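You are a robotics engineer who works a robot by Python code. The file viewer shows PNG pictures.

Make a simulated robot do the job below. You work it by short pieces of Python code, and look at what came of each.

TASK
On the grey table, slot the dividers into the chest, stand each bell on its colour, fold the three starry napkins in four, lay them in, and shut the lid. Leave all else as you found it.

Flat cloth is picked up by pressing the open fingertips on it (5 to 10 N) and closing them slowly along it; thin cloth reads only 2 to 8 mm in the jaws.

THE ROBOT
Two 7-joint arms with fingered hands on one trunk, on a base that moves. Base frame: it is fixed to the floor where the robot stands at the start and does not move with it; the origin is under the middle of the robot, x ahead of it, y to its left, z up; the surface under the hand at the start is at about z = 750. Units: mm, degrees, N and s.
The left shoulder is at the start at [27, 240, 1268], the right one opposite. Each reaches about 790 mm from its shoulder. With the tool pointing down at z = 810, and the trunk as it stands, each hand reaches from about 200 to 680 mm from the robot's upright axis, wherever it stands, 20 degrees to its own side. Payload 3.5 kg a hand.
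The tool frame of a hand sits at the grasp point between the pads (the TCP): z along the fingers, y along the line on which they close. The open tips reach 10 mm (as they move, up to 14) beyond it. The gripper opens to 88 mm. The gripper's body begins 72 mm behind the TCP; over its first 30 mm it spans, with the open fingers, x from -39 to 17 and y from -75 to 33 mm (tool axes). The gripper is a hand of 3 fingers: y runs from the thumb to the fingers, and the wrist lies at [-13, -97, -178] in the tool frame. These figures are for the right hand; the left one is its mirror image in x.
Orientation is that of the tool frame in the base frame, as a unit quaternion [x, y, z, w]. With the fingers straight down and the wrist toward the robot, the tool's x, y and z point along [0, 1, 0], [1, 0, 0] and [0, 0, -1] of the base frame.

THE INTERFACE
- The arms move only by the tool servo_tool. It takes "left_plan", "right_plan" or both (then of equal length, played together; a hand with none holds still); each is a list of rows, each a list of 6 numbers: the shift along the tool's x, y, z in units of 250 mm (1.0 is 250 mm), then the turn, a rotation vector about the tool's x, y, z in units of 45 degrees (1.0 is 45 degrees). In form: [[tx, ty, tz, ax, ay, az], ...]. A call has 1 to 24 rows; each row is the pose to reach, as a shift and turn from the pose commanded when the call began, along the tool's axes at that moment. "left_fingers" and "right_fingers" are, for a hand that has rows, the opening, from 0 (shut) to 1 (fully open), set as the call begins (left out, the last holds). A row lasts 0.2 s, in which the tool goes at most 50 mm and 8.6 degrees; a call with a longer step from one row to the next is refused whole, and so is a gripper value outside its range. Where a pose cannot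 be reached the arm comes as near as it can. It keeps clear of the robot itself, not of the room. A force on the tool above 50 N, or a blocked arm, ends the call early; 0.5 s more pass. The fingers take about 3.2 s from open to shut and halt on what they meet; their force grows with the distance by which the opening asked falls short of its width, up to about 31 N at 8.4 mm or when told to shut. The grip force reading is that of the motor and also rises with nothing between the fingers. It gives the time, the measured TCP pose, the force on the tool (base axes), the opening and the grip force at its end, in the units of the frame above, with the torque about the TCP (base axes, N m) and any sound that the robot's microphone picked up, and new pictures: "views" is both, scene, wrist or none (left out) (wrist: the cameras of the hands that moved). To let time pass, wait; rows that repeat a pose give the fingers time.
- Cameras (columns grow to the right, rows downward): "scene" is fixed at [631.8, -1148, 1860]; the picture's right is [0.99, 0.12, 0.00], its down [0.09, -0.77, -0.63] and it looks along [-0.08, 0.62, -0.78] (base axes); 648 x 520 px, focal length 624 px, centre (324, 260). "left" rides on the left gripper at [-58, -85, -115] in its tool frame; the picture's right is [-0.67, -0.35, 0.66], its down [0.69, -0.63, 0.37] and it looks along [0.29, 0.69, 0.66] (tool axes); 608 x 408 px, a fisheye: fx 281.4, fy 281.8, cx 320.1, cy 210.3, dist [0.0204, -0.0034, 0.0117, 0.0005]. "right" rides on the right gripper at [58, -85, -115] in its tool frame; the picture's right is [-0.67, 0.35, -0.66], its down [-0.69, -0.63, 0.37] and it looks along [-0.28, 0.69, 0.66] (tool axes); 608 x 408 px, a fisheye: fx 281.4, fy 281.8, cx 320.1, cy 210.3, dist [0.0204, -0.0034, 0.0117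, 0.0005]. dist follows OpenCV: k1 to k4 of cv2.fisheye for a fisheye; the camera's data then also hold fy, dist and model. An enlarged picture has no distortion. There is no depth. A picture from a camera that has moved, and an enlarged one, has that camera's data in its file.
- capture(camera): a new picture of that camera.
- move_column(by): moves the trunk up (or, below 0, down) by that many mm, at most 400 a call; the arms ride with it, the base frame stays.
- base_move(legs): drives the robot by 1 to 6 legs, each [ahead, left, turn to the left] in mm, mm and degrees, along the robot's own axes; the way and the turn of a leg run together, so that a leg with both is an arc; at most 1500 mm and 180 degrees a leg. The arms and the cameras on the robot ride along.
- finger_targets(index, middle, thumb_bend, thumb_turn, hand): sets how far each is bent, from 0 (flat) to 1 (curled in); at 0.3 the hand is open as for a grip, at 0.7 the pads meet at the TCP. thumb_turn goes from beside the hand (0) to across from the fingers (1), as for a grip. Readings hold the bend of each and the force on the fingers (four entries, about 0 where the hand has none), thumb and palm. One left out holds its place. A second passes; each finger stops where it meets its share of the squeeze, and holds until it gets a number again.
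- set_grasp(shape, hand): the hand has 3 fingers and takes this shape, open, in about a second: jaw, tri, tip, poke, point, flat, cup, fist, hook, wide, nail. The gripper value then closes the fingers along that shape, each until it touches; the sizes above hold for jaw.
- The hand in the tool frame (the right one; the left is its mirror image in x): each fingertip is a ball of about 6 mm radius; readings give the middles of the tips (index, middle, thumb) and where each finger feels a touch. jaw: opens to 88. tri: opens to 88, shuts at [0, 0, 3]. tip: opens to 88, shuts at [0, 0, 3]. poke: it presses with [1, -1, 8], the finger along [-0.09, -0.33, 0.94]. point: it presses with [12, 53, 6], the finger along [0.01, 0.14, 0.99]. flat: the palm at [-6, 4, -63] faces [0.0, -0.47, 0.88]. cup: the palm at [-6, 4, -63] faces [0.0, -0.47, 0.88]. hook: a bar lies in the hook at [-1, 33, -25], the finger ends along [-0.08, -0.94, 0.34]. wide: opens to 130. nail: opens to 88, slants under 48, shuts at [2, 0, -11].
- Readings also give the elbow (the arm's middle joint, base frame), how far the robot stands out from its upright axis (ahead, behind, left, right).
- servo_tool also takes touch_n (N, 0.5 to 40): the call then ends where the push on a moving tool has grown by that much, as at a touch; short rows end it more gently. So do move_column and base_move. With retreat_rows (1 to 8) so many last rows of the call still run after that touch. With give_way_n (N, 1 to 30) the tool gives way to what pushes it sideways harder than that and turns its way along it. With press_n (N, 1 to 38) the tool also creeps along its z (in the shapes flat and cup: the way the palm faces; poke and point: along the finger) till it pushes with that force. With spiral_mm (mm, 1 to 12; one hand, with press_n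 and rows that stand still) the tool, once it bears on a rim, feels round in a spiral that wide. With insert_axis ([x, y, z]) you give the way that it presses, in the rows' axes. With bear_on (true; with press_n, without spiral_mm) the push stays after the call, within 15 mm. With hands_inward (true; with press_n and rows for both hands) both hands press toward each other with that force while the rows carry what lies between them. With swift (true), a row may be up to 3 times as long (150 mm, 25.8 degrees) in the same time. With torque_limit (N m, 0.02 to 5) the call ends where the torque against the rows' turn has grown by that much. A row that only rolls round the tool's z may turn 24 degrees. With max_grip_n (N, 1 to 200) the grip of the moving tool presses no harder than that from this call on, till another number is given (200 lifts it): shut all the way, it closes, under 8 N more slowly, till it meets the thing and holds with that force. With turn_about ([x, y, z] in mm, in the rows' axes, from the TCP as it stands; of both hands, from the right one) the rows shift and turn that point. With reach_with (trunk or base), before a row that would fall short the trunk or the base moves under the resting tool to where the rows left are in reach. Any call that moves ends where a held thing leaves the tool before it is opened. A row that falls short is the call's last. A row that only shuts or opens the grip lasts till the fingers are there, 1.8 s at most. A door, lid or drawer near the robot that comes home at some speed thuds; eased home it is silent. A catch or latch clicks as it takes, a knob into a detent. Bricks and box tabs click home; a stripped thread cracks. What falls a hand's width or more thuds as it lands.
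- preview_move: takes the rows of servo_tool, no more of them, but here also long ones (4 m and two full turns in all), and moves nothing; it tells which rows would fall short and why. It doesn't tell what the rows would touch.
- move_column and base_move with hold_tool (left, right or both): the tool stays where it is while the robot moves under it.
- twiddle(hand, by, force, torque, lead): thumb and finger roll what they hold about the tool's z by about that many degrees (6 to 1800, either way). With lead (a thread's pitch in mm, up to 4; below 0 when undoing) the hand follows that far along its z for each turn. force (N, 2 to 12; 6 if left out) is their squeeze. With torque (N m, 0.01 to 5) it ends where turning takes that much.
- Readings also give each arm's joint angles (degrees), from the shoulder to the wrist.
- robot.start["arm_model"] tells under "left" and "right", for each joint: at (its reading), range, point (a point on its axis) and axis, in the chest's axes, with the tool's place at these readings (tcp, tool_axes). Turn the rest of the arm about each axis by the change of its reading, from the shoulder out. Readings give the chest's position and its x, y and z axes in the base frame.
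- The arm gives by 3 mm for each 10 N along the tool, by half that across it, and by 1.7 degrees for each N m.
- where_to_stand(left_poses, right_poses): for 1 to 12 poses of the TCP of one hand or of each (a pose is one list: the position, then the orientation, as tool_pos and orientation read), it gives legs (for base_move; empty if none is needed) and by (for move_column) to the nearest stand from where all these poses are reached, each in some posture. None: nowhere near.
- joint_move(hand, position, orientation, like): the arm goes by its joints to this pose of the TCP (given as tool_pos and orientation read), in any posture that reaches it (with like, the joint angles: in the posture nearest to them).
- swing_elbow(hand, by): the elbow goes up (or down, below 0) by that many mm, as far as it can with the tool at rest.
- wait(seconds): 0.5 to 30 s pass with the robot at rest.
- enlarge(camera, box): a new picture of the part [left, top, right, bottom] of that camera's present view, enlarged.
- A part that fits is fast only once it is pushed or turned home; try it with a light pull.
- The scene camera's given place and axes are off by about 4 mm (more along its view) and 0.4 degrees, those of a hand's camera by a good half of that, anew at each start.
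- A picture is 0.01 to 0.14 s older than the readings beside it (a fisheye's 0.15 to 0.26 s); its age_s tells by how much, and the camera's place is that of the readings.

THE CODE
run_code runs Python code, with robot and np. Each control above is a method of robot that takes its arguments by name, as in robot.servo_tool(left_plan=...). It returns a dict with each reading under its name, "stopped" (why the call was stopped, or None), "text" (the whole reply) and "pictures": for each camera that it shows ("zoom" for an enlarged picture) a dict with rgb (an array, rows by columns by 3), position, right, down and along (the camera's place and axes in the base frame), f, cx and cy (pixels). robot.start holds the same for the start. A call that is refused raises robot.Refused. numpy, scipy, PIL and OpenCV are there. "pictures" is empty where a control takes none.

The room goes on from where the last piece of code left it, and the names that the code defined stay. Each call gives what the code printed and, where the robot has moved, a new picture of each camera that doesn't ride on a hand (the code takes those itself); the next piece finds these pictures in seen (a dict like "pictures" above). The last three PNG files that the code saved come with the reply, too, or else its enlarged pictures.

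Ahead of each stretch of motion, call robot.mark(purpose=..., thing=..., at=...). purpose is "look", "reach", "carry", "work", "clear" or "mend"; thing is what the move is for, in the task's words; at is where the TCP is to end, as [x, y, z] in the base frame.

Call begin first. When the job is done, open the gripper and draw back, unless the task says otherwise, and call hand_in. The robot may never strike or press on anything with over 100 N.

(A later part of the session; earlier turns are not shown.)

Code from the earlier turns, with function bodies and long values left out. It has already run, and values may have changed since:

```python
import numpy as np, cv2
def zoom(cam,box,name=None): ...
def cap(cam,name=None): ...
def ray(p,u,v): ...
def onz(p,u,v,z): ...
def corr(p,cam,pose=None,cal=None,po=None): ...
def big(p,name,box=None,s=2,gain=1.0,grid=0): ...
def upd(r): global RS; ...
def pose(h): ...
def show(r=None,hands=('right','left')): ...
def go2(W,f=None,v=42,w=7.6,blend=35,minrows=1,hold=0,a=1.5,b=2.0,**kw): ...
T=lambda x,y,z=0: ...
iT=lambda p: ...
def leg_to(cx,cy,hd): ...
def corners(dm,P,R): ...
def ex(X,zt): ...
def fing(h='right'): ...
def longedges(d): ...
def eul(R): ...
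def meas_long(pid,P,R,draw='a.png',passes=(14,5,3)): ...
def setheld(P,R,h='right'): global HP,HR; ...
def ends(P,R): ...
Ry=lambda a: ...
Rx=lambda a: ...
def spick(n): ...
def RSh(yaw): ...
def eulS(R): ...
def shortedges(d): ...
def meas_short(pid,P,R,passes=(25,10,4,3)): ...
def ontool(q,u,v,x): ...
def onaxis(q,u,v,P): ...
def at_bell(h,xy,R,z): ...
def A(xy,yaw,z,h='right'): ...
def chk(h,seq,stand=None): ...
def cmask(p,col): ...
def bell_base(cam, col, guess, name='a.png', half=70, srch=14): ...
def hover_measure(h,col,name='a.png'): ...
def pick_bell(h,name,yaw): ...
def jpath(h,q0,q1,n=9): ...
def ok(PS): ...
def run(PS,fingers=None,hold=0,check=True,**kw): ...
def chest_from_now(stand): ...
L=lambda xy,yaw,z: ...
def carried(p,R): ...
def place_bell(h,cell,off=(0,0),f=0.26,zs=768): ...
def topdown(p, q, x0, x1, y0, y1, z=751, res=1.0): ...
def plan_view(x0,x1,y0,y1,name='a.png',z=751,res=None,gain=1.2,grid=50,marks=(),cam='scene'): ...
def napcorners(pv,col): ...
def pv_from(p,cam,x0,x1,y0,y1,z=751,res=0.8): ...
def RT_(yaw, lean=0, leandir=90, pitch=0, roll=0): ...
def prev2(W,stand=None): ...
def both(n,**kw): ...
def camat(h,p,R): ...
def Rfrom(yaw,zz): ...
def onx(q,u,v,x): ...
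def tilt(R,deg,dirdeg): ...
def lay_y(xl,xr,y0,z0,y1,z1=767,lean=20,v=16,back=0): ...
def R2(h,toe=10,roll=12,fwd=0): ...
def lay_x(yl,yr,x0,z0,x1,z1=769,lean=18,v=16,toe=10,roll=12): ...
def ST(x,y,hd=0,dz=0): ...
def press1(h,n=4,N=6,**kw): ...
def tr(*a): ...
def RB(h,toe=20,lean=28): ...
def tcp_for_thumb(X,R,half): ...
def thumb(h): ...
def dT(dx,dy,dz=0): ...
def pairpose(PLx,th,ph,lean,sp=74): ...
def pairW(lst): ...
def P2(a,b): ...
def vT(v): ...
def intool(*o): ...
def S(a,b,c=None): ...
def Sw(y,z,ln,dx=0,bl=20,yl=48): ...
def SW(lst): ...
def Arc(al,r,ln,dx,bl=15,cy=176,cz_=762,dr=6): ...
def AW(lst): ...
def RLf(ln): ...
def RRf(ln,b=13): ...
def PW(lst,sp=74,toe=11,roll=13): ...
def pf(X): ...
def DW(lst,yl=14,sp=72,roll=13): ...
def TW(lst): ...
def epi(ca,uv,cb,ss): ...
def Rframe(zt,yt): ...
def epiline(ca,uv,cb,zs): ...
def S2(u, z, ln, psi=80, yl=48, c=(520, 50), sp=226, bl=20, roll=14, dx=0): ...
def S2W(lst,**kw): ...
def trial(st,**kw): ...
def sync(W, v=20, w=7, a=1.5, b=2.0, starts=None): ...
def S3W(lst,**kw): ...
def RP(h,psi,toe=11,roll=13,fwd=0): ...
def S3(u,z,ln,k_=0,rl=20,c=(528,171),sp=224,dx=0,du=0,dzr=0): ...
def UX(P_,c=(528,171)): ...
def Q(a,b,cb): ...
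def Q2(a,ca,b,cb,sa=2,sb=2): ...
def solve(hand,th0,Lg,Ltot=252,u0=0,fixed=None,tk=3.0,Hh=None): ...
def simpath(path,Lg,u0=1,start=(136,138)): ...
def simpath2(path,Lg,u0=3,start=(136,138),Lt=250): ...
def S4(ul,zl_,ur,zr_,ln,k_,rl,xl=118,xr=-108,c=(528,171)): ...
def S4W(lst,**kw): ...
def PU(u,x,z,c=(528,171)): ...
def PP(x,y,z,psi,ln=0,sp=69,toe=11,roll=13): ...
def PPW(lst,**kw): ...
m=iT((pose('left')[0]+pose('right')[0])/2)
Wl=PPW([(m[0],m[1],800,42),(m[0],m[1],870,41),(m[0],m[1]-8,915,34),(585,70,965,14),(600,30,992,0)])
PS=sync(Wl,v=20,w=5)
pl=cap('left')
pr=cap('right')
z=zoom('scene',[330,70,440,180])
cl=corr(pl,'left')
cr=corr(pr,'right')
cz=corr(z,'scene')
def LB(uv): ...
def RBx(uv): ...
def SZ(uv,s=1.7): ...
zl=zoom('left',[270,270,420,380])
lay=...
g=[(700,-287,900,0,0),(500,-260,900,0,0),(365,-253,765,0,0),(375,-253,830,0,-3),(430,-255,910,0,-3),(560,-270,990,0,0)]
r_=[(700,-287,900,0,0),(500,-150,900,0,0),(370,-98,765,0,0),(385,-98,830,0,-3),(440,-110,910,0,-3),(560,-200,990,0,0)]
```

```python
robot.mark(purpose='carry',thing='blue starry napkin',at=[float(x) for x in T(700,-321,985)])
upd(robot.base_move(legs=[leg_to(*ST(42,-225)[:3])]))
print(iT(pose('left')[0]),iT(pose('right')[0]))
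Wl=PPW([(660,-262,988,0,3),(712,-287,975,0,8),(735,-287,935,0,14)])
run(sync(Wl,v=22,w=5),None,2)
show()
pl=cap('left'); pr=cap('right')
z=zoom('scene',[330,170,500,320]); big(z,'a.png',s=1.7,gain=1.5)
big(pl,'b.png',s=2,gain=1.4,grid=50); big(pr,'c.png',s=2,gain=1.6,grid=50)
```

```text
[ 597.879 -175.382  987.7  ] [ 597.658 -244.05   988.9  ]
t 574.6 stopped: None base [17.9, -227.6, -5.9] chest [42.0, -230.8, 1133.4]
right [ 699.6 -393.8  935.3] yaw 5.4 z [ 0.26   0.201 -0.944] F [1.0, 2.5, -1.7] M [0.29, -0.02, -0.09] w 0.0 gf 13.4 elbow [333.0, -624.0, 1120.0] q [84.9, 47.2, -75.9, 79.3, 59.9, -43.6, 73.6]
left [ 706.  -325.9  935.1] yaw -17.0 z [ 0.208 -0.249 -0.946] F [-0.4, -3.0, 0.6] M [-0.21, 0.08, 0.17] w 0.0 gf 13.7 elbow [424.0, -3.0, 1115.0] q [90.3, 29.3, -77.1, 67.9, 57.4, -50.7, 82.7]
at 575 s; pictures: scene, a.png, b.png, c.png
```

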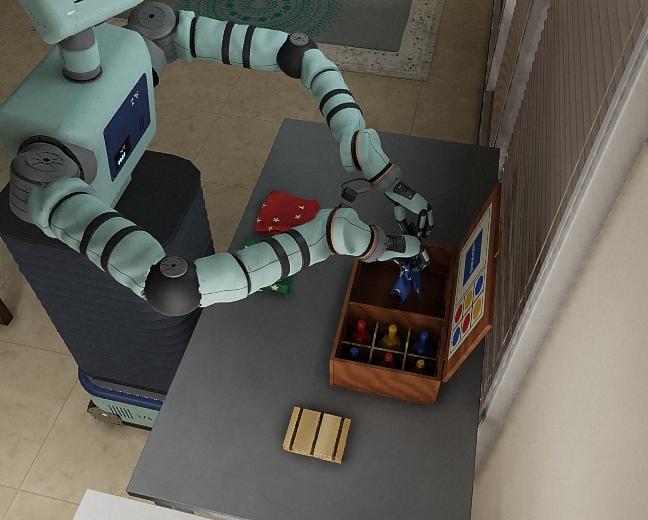

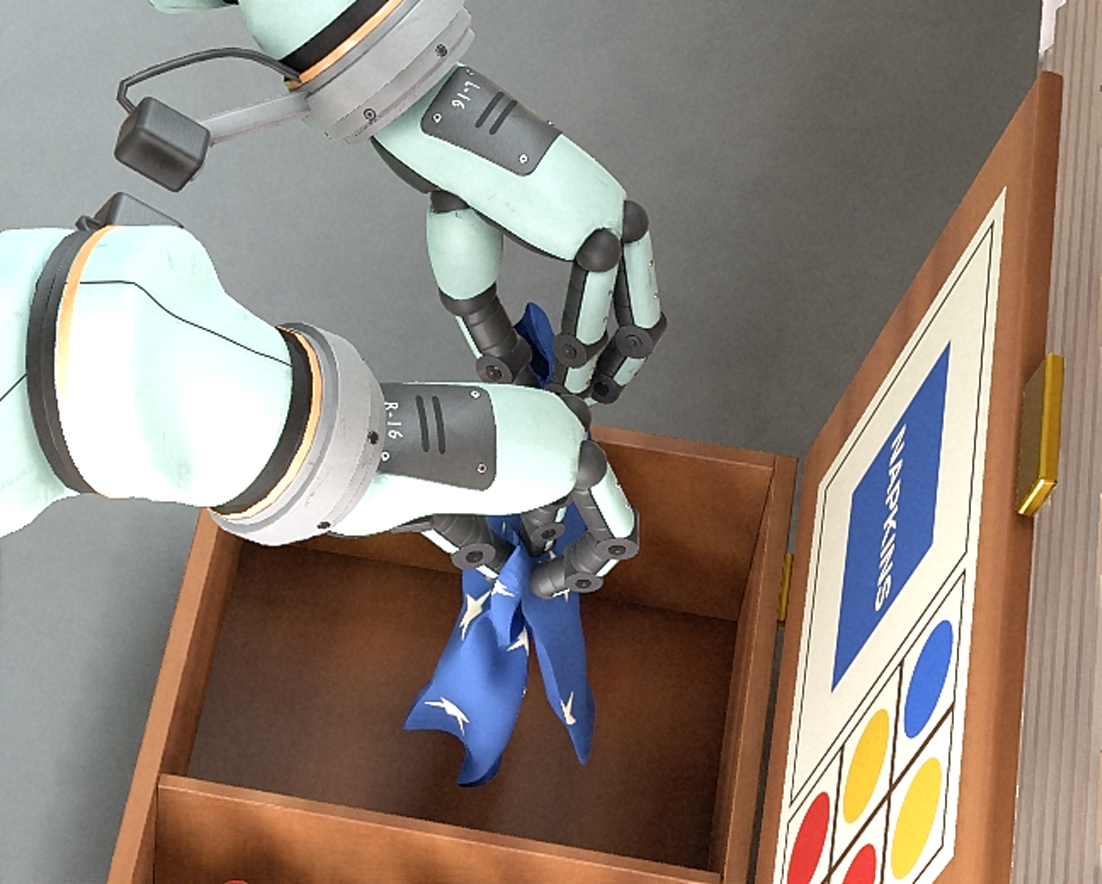

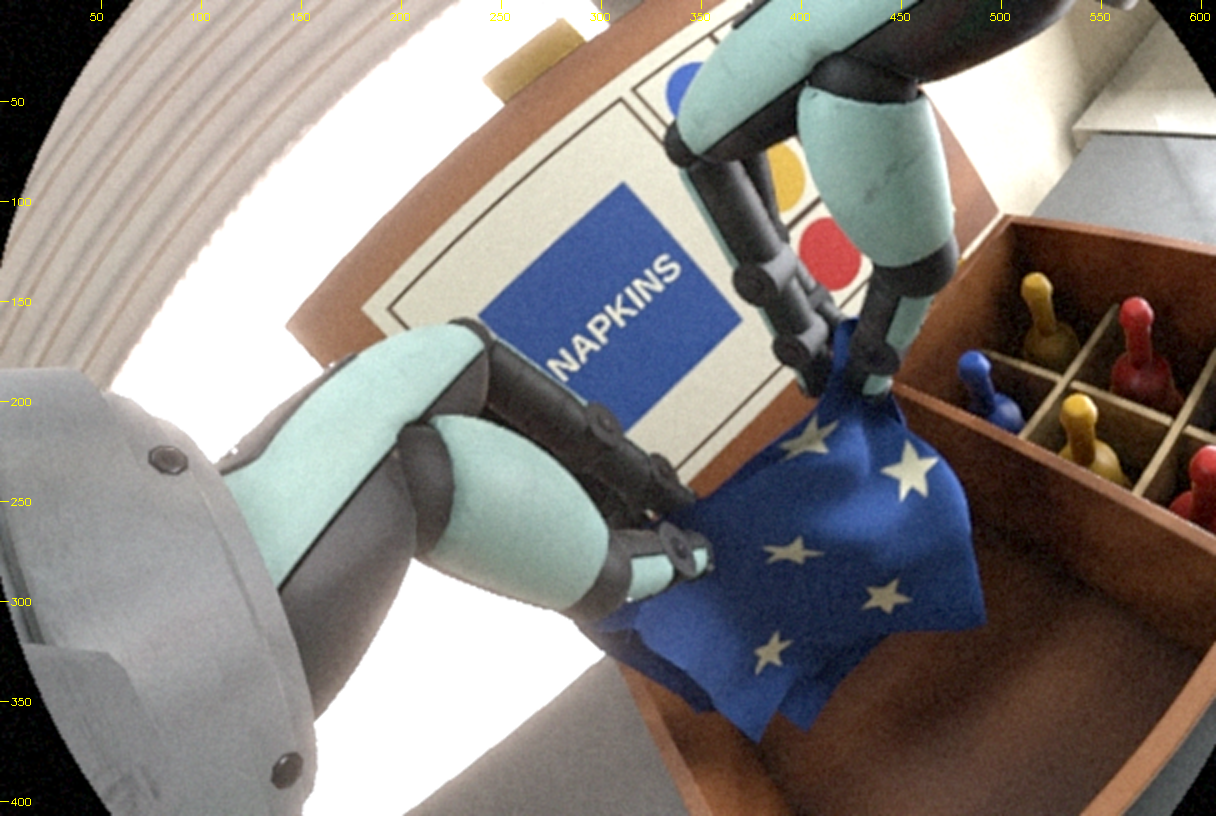

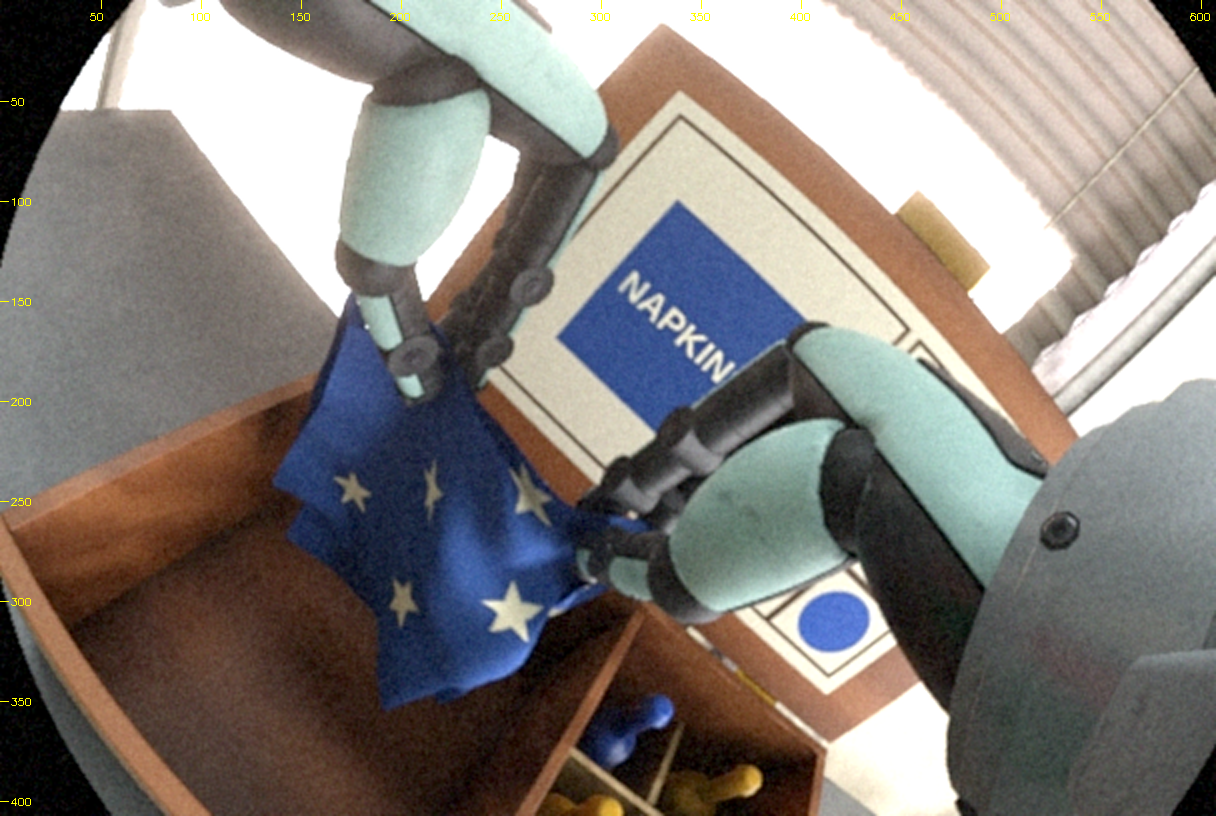

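```python
cl=corr(pl,'left'); cr=corr(pr,'right'); cz=corr(z,'scene')
def OZ(c,uv,zz,s=2): return iT(onz(c,uv[0]/s,uv[1]/s,zz)).round(1).tolist()
print('R: front-left inner',OZ(cr,(14,533),849),'left wall inner',OZ(cr,(310,392),849),'front inner',OZ(cr,(210,815),849),'partition left top',OZ(cr,(520,810),844),OZ(cr,(640,612),844))
print('L: partition',OZ(cl,(892,393),844),OZ(cl,(1214,555),844),'front inner',OZ(cl,(1085,812),849),'left inner',OZ(cl,(708,812),849),'back right inner',OZ(cl,(1014,224),849))
print('corners',tr((cl,758/2,742/2),(cr,274/2,484/2)),tr((cl,807/2,730/2),(cr,288/2,537/2)),tr((cl,986/2,625/2),(cr,384/2,708/2)))
print('far loop',[OZ(cz,(584,764),zz,1.7) for zz in (820,830,840)])
print('far left',[OZ(cl,(700,713),zz) for zz in (820,830,840)])
```

```text
R: front-left inner [626.0, -193.6, 849.0] left wall inner [758.8, -192.9, 849.0] front inner [624.6, -295.1, 849.0] partition left top [694.5, -367.5, 844.0] [814.4, -369.1, 844.0]
L: partition [801.9, -365.9, 844.0] [641.0, -366.8, 844.0] front inner [625.4, -281.6, 849.0] left inner [706.8, -191.2, 849.0] back right inner [810.4, -497.4, 849.0]
corners (array([ 724., -217.,  835.]), [0.3, 0.3]) (array([ 727., -231.,  811.]), [0.5, 0.5]) (array([ 702., -310.,  817.]), [0.1, 0.1])
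far loop [[766.1, -315.1, 820.0], [765.9, -322.4, 830.0], [765.6, -329.7, 840.0]]
far left [[764.2, -197.9, 820.0], [757.2, -201.3, 830.0], [750.1, -204.6, 840.0]]
at 575 s; pictures: none, as the robot has not moved
```

```python
Wl=PPW([(768,-293,902,0,19),(792,-293,888,0,23),(784,-292,876,0,23),(758,-291,865,0,20),(730,-290,848,0,15),(708,-290,827,0,9)])
robot.mark(purpose='carry',thing='blue starry napkin',at=[float(x) for x in Wl['right'][-1][0]])
run(sync(Wl,v=14,w=4),None,2)
show()
pl=cap('left'); pr=cap('right')
z=zoom('scene',[340,200,470,320]); big(z,'a.png',s=1.7,gain=1.6)
big(pl,'b.png',s=2,gain=1.6,grid=50); big(pr,'c.png',s=2,gain=1.8,grid=50)
```

```text
t 578.5 stopped: None base [17.9, -227.6, -5.9] chest [42.0, -230.8, 1132.8]
right [ 671.4 -393.6  826.3] yaw 5.1 z [ 0.173  0.207 -0.963] F [0.6, 1.8, -1.2] M [0.37, -0.08, 0.1] w 0.0 gf 14.0 elbow [326.0, -618.0, 1063.0] q [75.1, 42.9, -77.0, 76.4, 51.7, -39.6, 76.0]
left [ 678.8 -325.9  826.8] yaw -16.8 z [ 0.135 -0.24  -0.961] F [-1.1, -3.7, -0.1] M [0.02, -0.1, 0.18] w 0.0 gf 13.7 elbow [414.0, -11.0, 1058.0] q [81.2, 24.4, -79.7, 64.3, 48.5, -45.8, 86.4]
at 579 s; pictures: scene, a.png, b.png, c.png
```

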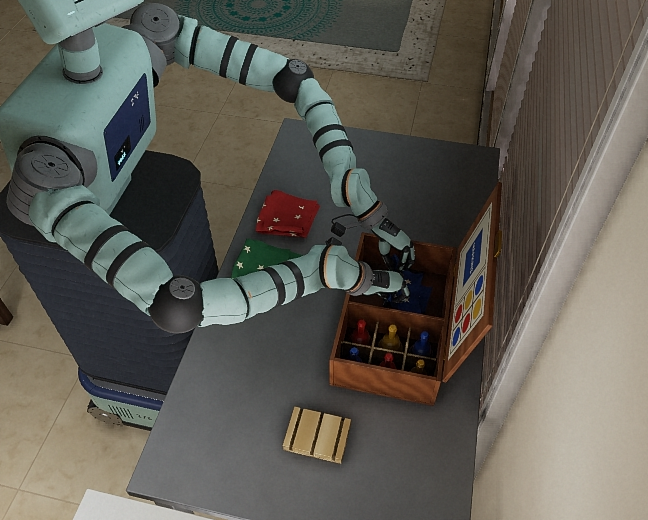

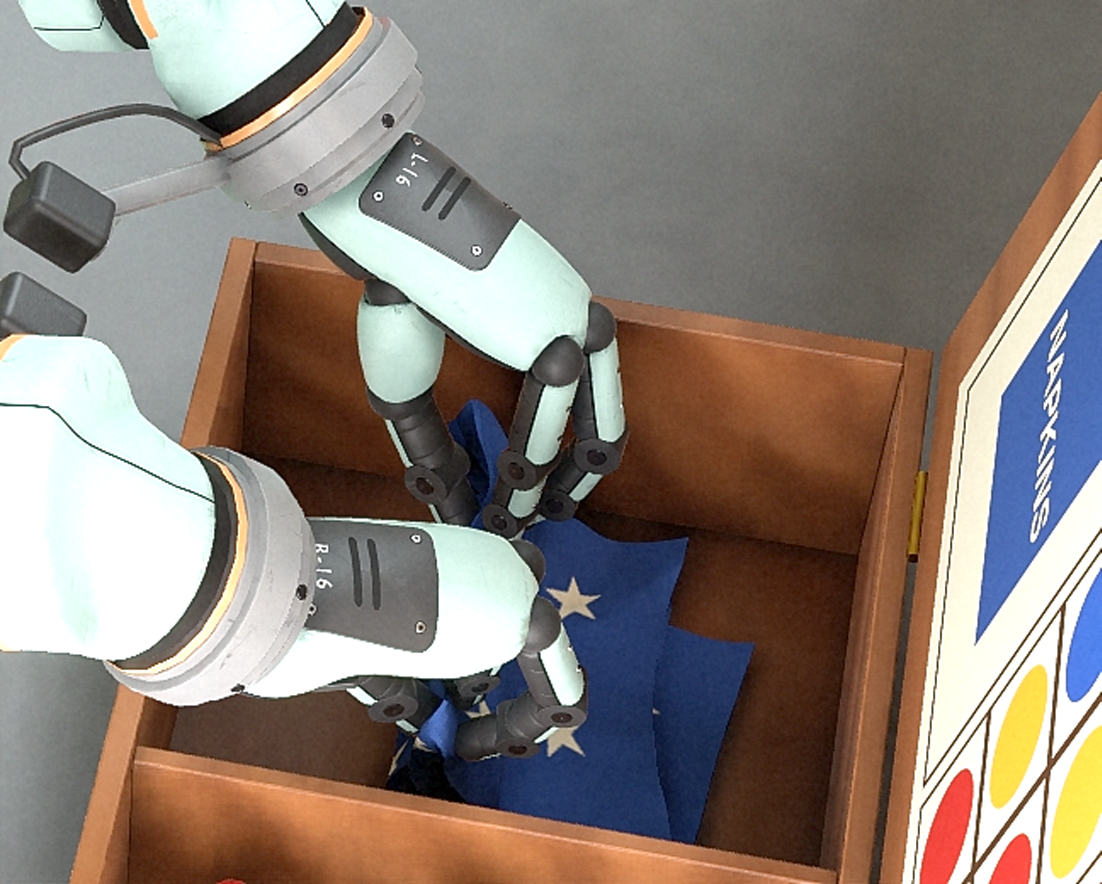

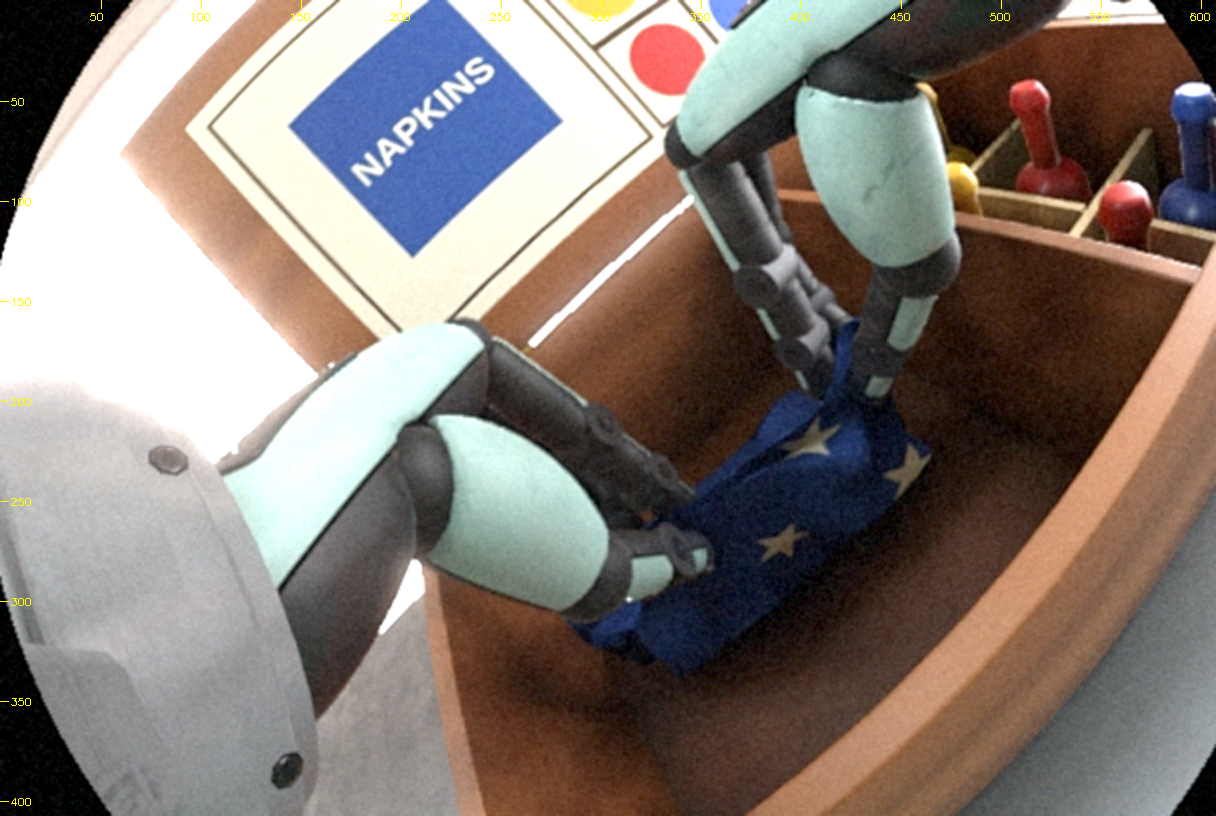

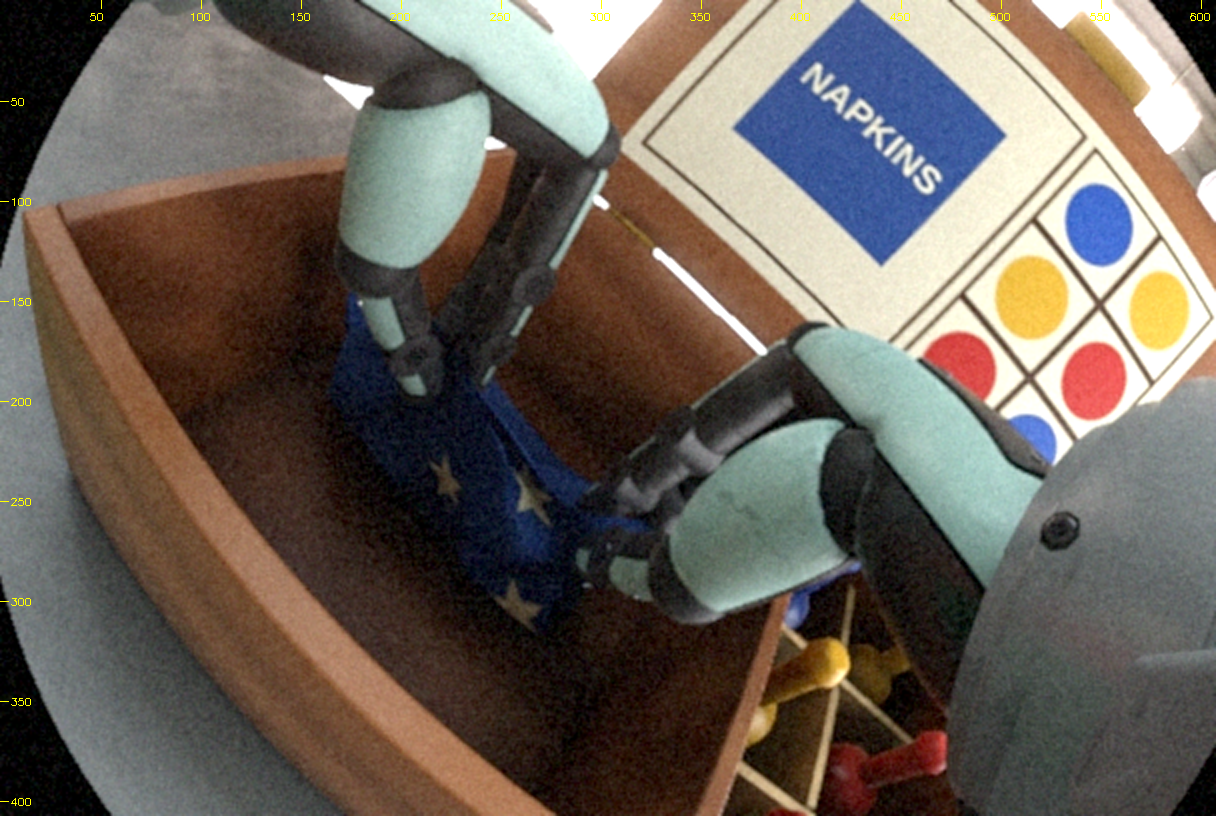

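```python
cl=corr(pl,'left'); cr=corr(pr,'right'); cz=corr(z,'scene')
for nm,uv in (('top corner',(688,537)),('top edge',(668,625)),('top edge2',(655,760)),('top edge3',(672,838)),('low corner',(753,643)),('low side',(668,626)),('low edge',(698,840)),('star',(573,599)),('star2',(565,740))):
    print(nm,[OZ(cz,uv,zz,1.7) for zz in (759,768,780)])
print('floor back-left',OZ(cz,(857,553),757.5,1.7))
zr=zoom('right',[140,140,330,340]); big(zr,'c.png',s=1.6,gain=2.2)
zl=zoom('left',[270,150,490,360]); big(zl,'b.png',s=1.6,gain=2.0)
zs=zoom('scene',[385,265,440,315]); big(zs,'a.png',s=1.7,gain=1.8)
```

```text
top corner [[764.5, -196.0, 759.0], [764.3, -203.2, 768.0], [764.1, -212.8, 780.0]]
top edge [[762.8, -230.5, 759.0], [762.6, -237.5, 768.0], [762.4, -246.7, 780.0]]
top edge2 [[765.3, -280.4, 759.0], [765.2, -286.9, 768.0], [765.0, -295.6, 780.0]]
top edge3 [[773.7, -306.7, 759.0], [773.4, -313.0, 768.0], [773.1, -321.4, 780.0]]
low corner [[788.4, -231.7, 759.0], [788.0, -238.6, 768.0], [787.5, -247.8, 780.0]]
low side [[762.8, -230.9, 759.0], [762.7, -237.8, 768.0], [762.5, -247.0, 780.0]]
low edge [[781.1, -305.7, 759.0], [780.8, -312.0, 768.0], [780.4, -320.4, 780.0]]
star [[733.7, -227.1, 759.0], [733.8, -234.0, 768.0], [733.9, -243.2, 780.0]]
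star2 [[738.7, -279.1, 759.0], [738.7, -285.6, 768.0], [738.8, -294.3, 780.0]]
floor back-left [815.2, -189.8, 757.5]
at 579 s; pictures: c.png, b.png, a.png
```

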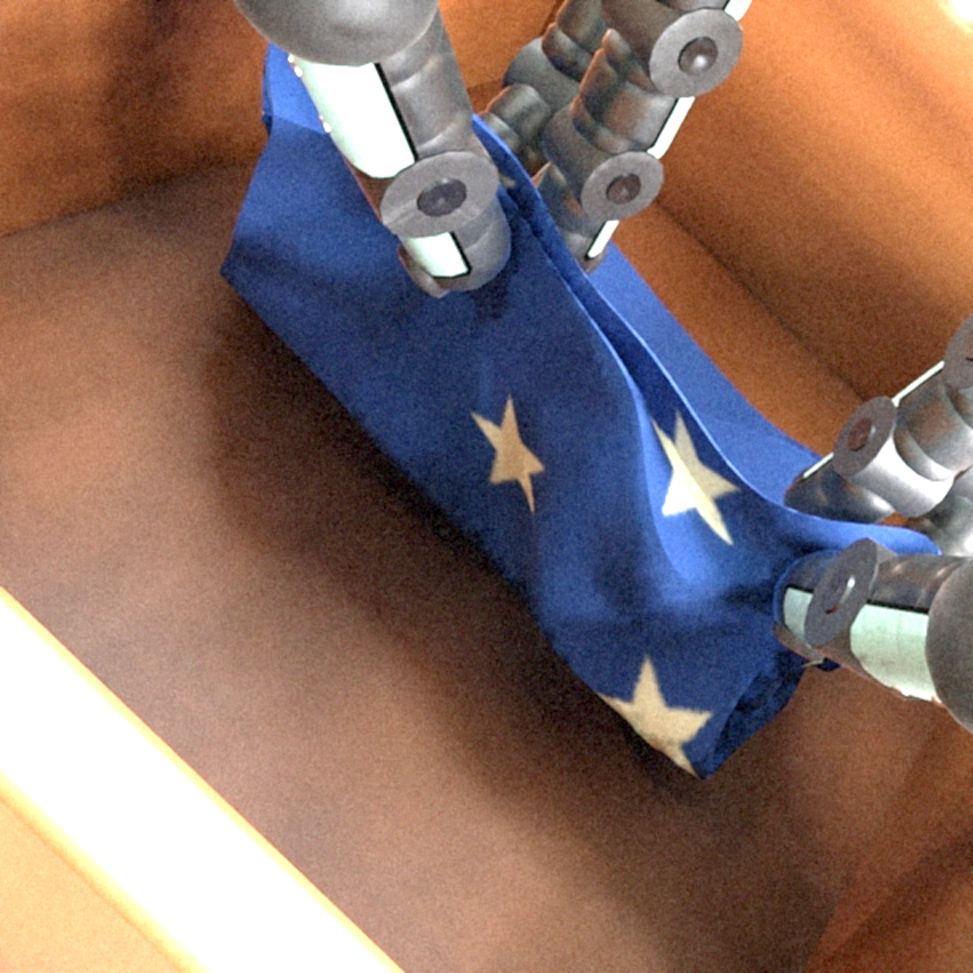

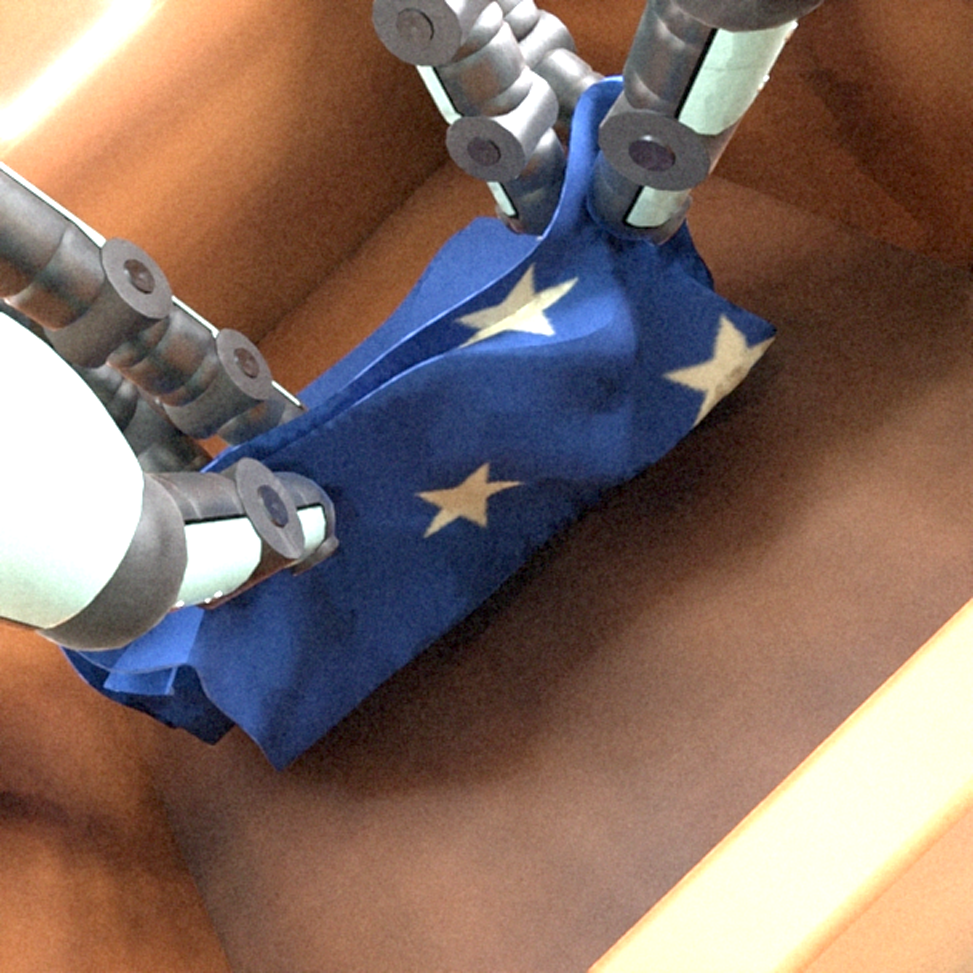

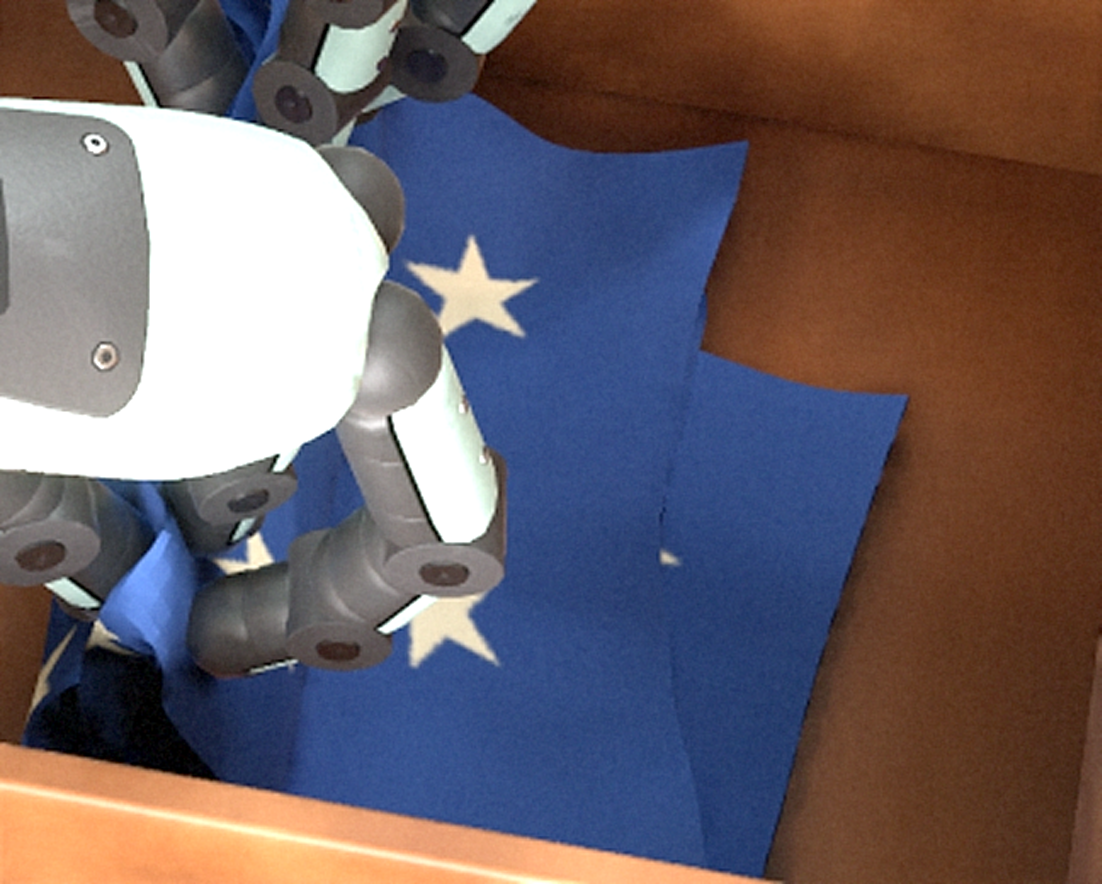

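```python
p,R=pose('right')
def ontool(c,uv,s,xt=0):
    o,d=ray(c,uv[0]/s,uv[1]/s); ol=R.T@(o-p); dl=R.T@d; t=(xt-ol[0])/dl[0]; return (ol+t*dl).round(0).tolist()
for uv in ((893,385),(920,340),(940,295),(960,258),(953,200),(940,140),(922,90),(960,72),(1020,40),(1062,8)):
    print(uv,ontool(cl,uv,2))
p,R=pose('left')
print('left hand from the scene camera')
cz=corr(z,'scene')
for uv in ((405,490),(385,420),(370,395),(357,330),(365,285),(300,215),(245,205),(205,160),(160,75),(8,210),(75,270)):
    print(uv,ontool(cz,uv,1.7,0),ontool(cz,uv,1.7,-25))
```

```text
(893, 385) [0.0, -16.0, 3.0]
(920, 340) [0.0, -25.0, -16.0]
(940, 295) [0.0, -30.0, -31.0]
(960, 258) [0.0, -35.0, -42.0]
(953, 200) [0.0, -34.0, -54.0]
(940, 140) [0.0, -32.0, -67.0]
(922, 90) [0.0, -30.0, -76.0]
(960, 72) [0.0, -38.0, -80.0]
(1020, 40) [0.0, -49.0, -86.0]
(1062, 8) [0.0, -56.0, -91.0]
left hand from the scene camera
(405, 490) [0.0, -27.0, -5.0] [-25.0, -16.0, -25.0]
(385, 420) [0.0, -31.0, -29.0] [-25.0, -20.0, -49.0]
(370, 395) [0.0, -35.0, -37.0] [-25.0, -24.0, -57.0]
(357, 330) [0.0, -38.0, -59.0] [-25.0, -27.0, -78.0]
(365, 285) [0.0, -35.0, -75.0] [-25.0, -23.0, -94.0]
(300, 215) [-0.0, -53.0, -95.0] [-25.0, -41.0, -113.0]
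(245, 205) [0.0, -69.0, -95.0] [-25.0, -57.0, -114.0]
(205, 160) [0.0, -81.0, -108.0] [-25.0, -68.0, -126.0]
(160, 75) [0.0, -92.0, -134.0] [-25.0, -79.0, -152.0]
(8, 210) [0.0, -145.0, -79.0] [-25.0, -131.0, -98.0]
(75, 270) [0.0, -126.0, -62.0] [-25.0, -112.0, -81.0]
at 579 s; pictures: none, as the robot has not moved
```

```python
Wl=PPW([(691,-289,808,0,5),(678,-289,790,0,2)])
robot.mark(purpose='carry',thing='blue starry napkin',at=[float(x) for x in Wl['right'][-1][0]])
run(sync(Wl,v=12,w=4)); show()
Wl=PPW([(676,-289,784,0,0)],sp=70)
robot.mark(purpose='clear',thing='blue starry napkin',at=[float(x) for x in Wl['right'][-1][0]])
go2(Wl,f={'left':0.28,'right':0.28},v=6,minrows=5); show()
z0=zoom('scene',[360,235,450,320])
Wl=PPW([(674,-288,815,0,-2),(672,-286,860,0,-3),(655,-282,905,0,-6)],sp=74)
run(sync(Wl,v=18,w=4),None,2); show()
pl=cap('left'); pr=cap('right')
z=zoom('scene',[350,230,460,325]); big(z,'a.png',s=1.7,gain=1.7)
zr=zoom('right',[100,150,350,400]); big(zr,'c.png',s=1.7,gain=1.8)
zl=zoom('left',[280,150,530,400]); big(zl,'b.png',s=1.7,gain=1.8)
```

```text
t 580.2 stopped: None base [17.9, -227.6, -5.9] chest [41.9, -230.7, 1132.8]
right [ 642.3 -388.9  790.3] yaw 5.0 z [ 0.057  0.225 -0.973] F [-0.9, 3.6, 0.4] M [0.27, -0.34, -0.24] w 0.0 gf 13.8 elbow [323.0, -618.0, 1054.0] q [73.5, 42.4, -79.0, 76.9, 58.1, -40.4, 74.1]
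left [ 649.5 -320.6  789.7] yaw -16.4 z [ 0.01  -0.23  -0.973] F [-0.3, -3.4, 1.1] M [-0.01, 0.05, -0.07] w 0.0 gf 14.5 elbow [410.0, -8.0, 1044.0] q [78.8, 24.1, -80.5, 64.8, 55.6, -47.0, 83.8]
t 583.2 stopped: None base [17.9, -227.6, -5.9] chest [41.9, -230.7, 1132.8]
right [ 640.1 -390.8  784.5] yaw 5.0 z [ 0.022  0.222 -0.975] F [-1.7, -0.6, -0.4] M [0.06, -0.37, 0.02] w 25.6 gf 0.0 elbow [325.0, -616.0, 1055.0] q [74.1, 42.0, -80.1, 75.4, 62.1, -40.6, 71.6]
left [ 646.8 -319.1  784.8] yaw -16.3 z [-0.017 -0.223 -0.975] F [0.5, 1.0, -0.8] M [-0.17, -0.21, -0.06] w 25.0 gf 0.0 elbow [409.0, -10.0, 1044.0] q [78.8, 23.8, -80.6, 64.0, 58.2, -47.2, 82.1]
t 585.8 stopped: None base [17.9, -227.6, -5.9] chest [41.9, -230.7, 1132.9]
right [ 619.7 -382.   905.3] yaw 5.1 z [-0.078  0.231 -0.97 ] F [-2.1, -0.3, -1.7] M [0.35, -0.51, -0.21] w 25.6 gf 0.1 elbow [326.0, -637.0, 1130.0] q [86.1, 50.6, -77.7, 87.5, 84.9, -57.2, 72.6]
left [ 627.7 -309.1  905.4] yaw -16.5 z [-0.13  -0.21  -0.969] F [1.4, 1.2, -1.5] M [-0.19, -0.05, -0.22] w 25.0 gf 0.1 elbow [424.0, 21.0, 1119.0] q [89.8, 33.9, -77.0, 77.7, 81.7, -63.5, 82.4]
at 586 s; pictures: scene, a.png, c.png, b.png
```

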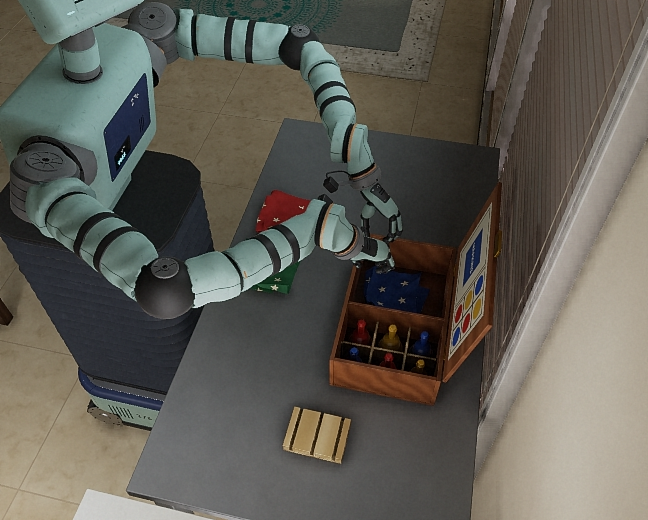

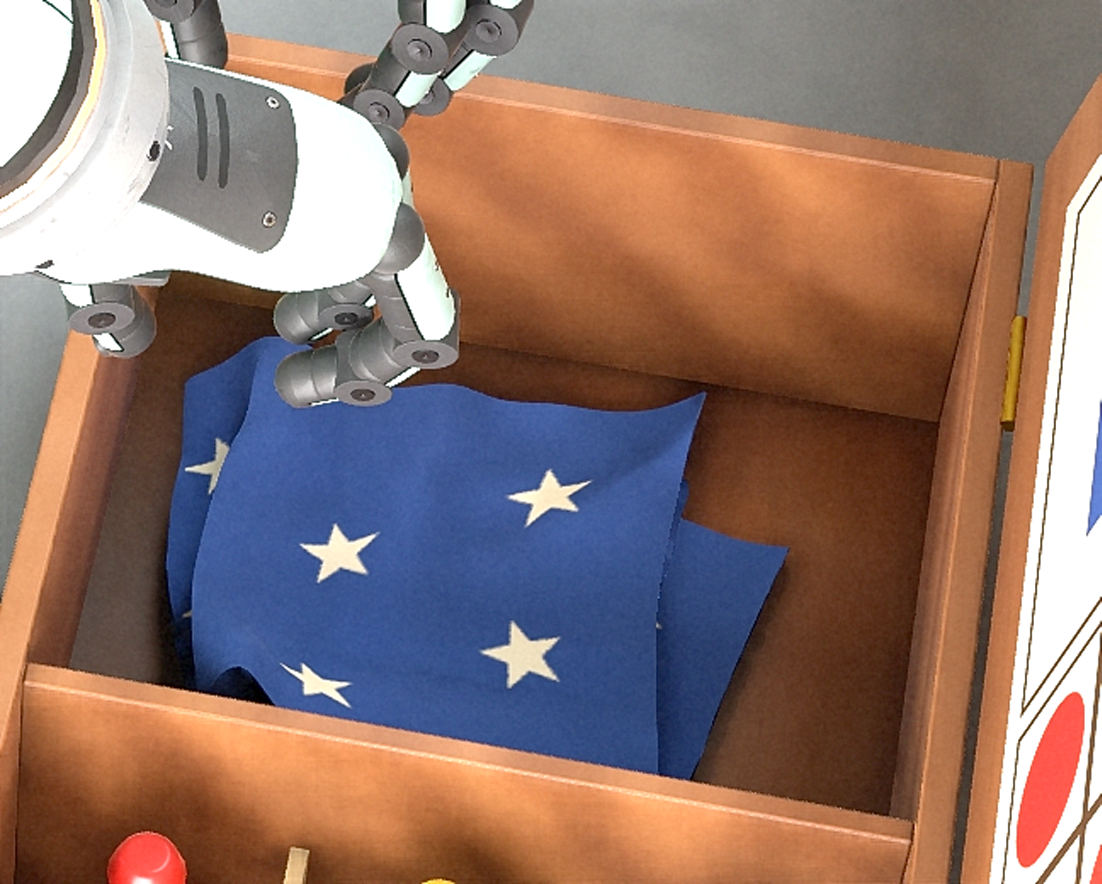

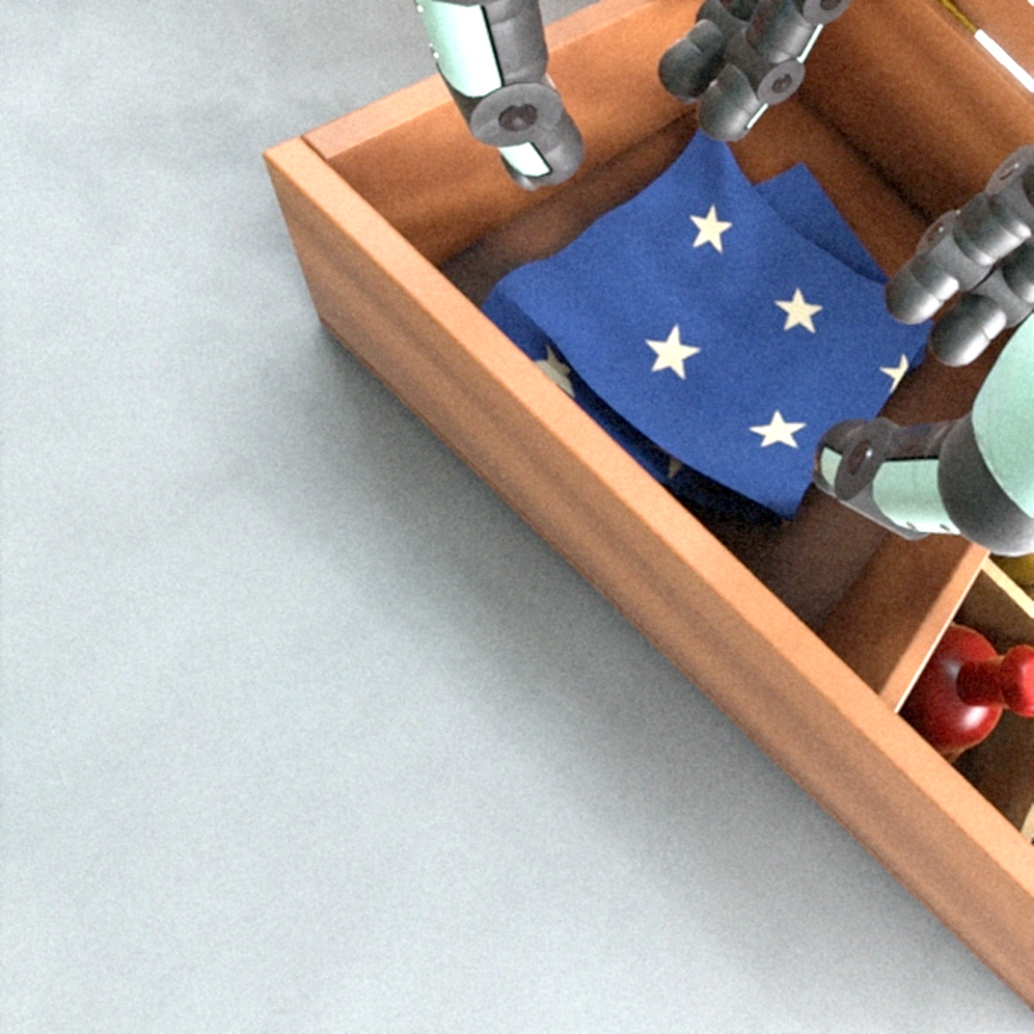

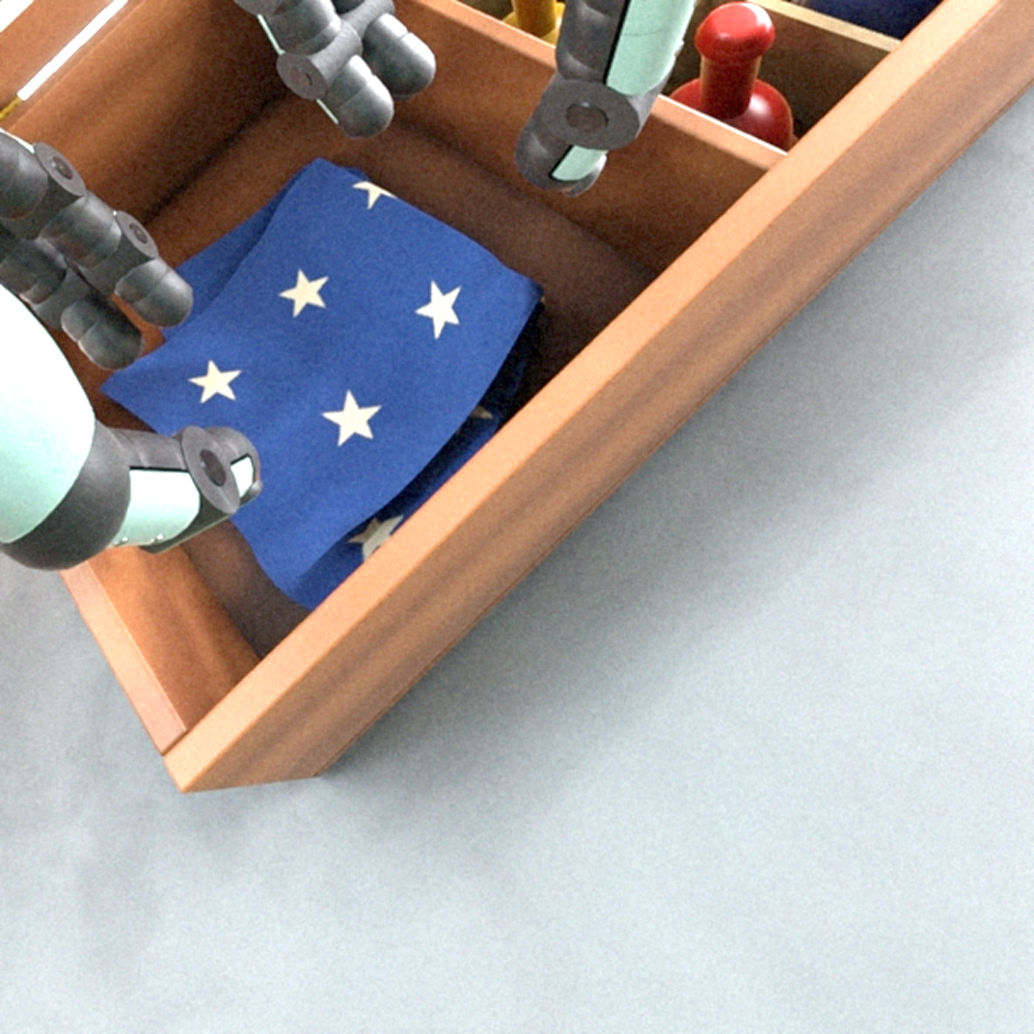

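```python
cl=corr(zl,'left'); cr=corr(zr,'right'); s=1.7
for a,b in (((215,381),(710,229)),((304,293),(798,311)),((351,420),(673,352)),((440,309),(778,430)),((542,290),(790,518)),((280,592),(500,283)),((320,158),(930,335))):
    print(tr((cl,a[0]/s,a[1]/s),(cr,b[0]/s,b[1]/s)))
plan_view(310,530,-350,30,'a.png',gain=1.4)
z=zoom('scene',[220,180,330,300]); big(z,'b.png',s=1.8,gain=1.5)
```

```text
(array([ 726., -240.,  768.]), [0.4, 0.4])
(array([ 728., -286.,  766.]), [0.3, 0.3])
(array([ 684., -266.,  761.]), [0.0, 0.0])
(array([ 684., -312.,  776.]), [0.1, 0.1])
(array([ 660., -332.,  790.]), [0.2, 0.2])
(array([ 657., -212.,  768.]), [0.1, 0.1])
(array([ 769., -333.,  761.]), [1.9, 1.9])
at 586 s; pictures: a.png, b.png
```

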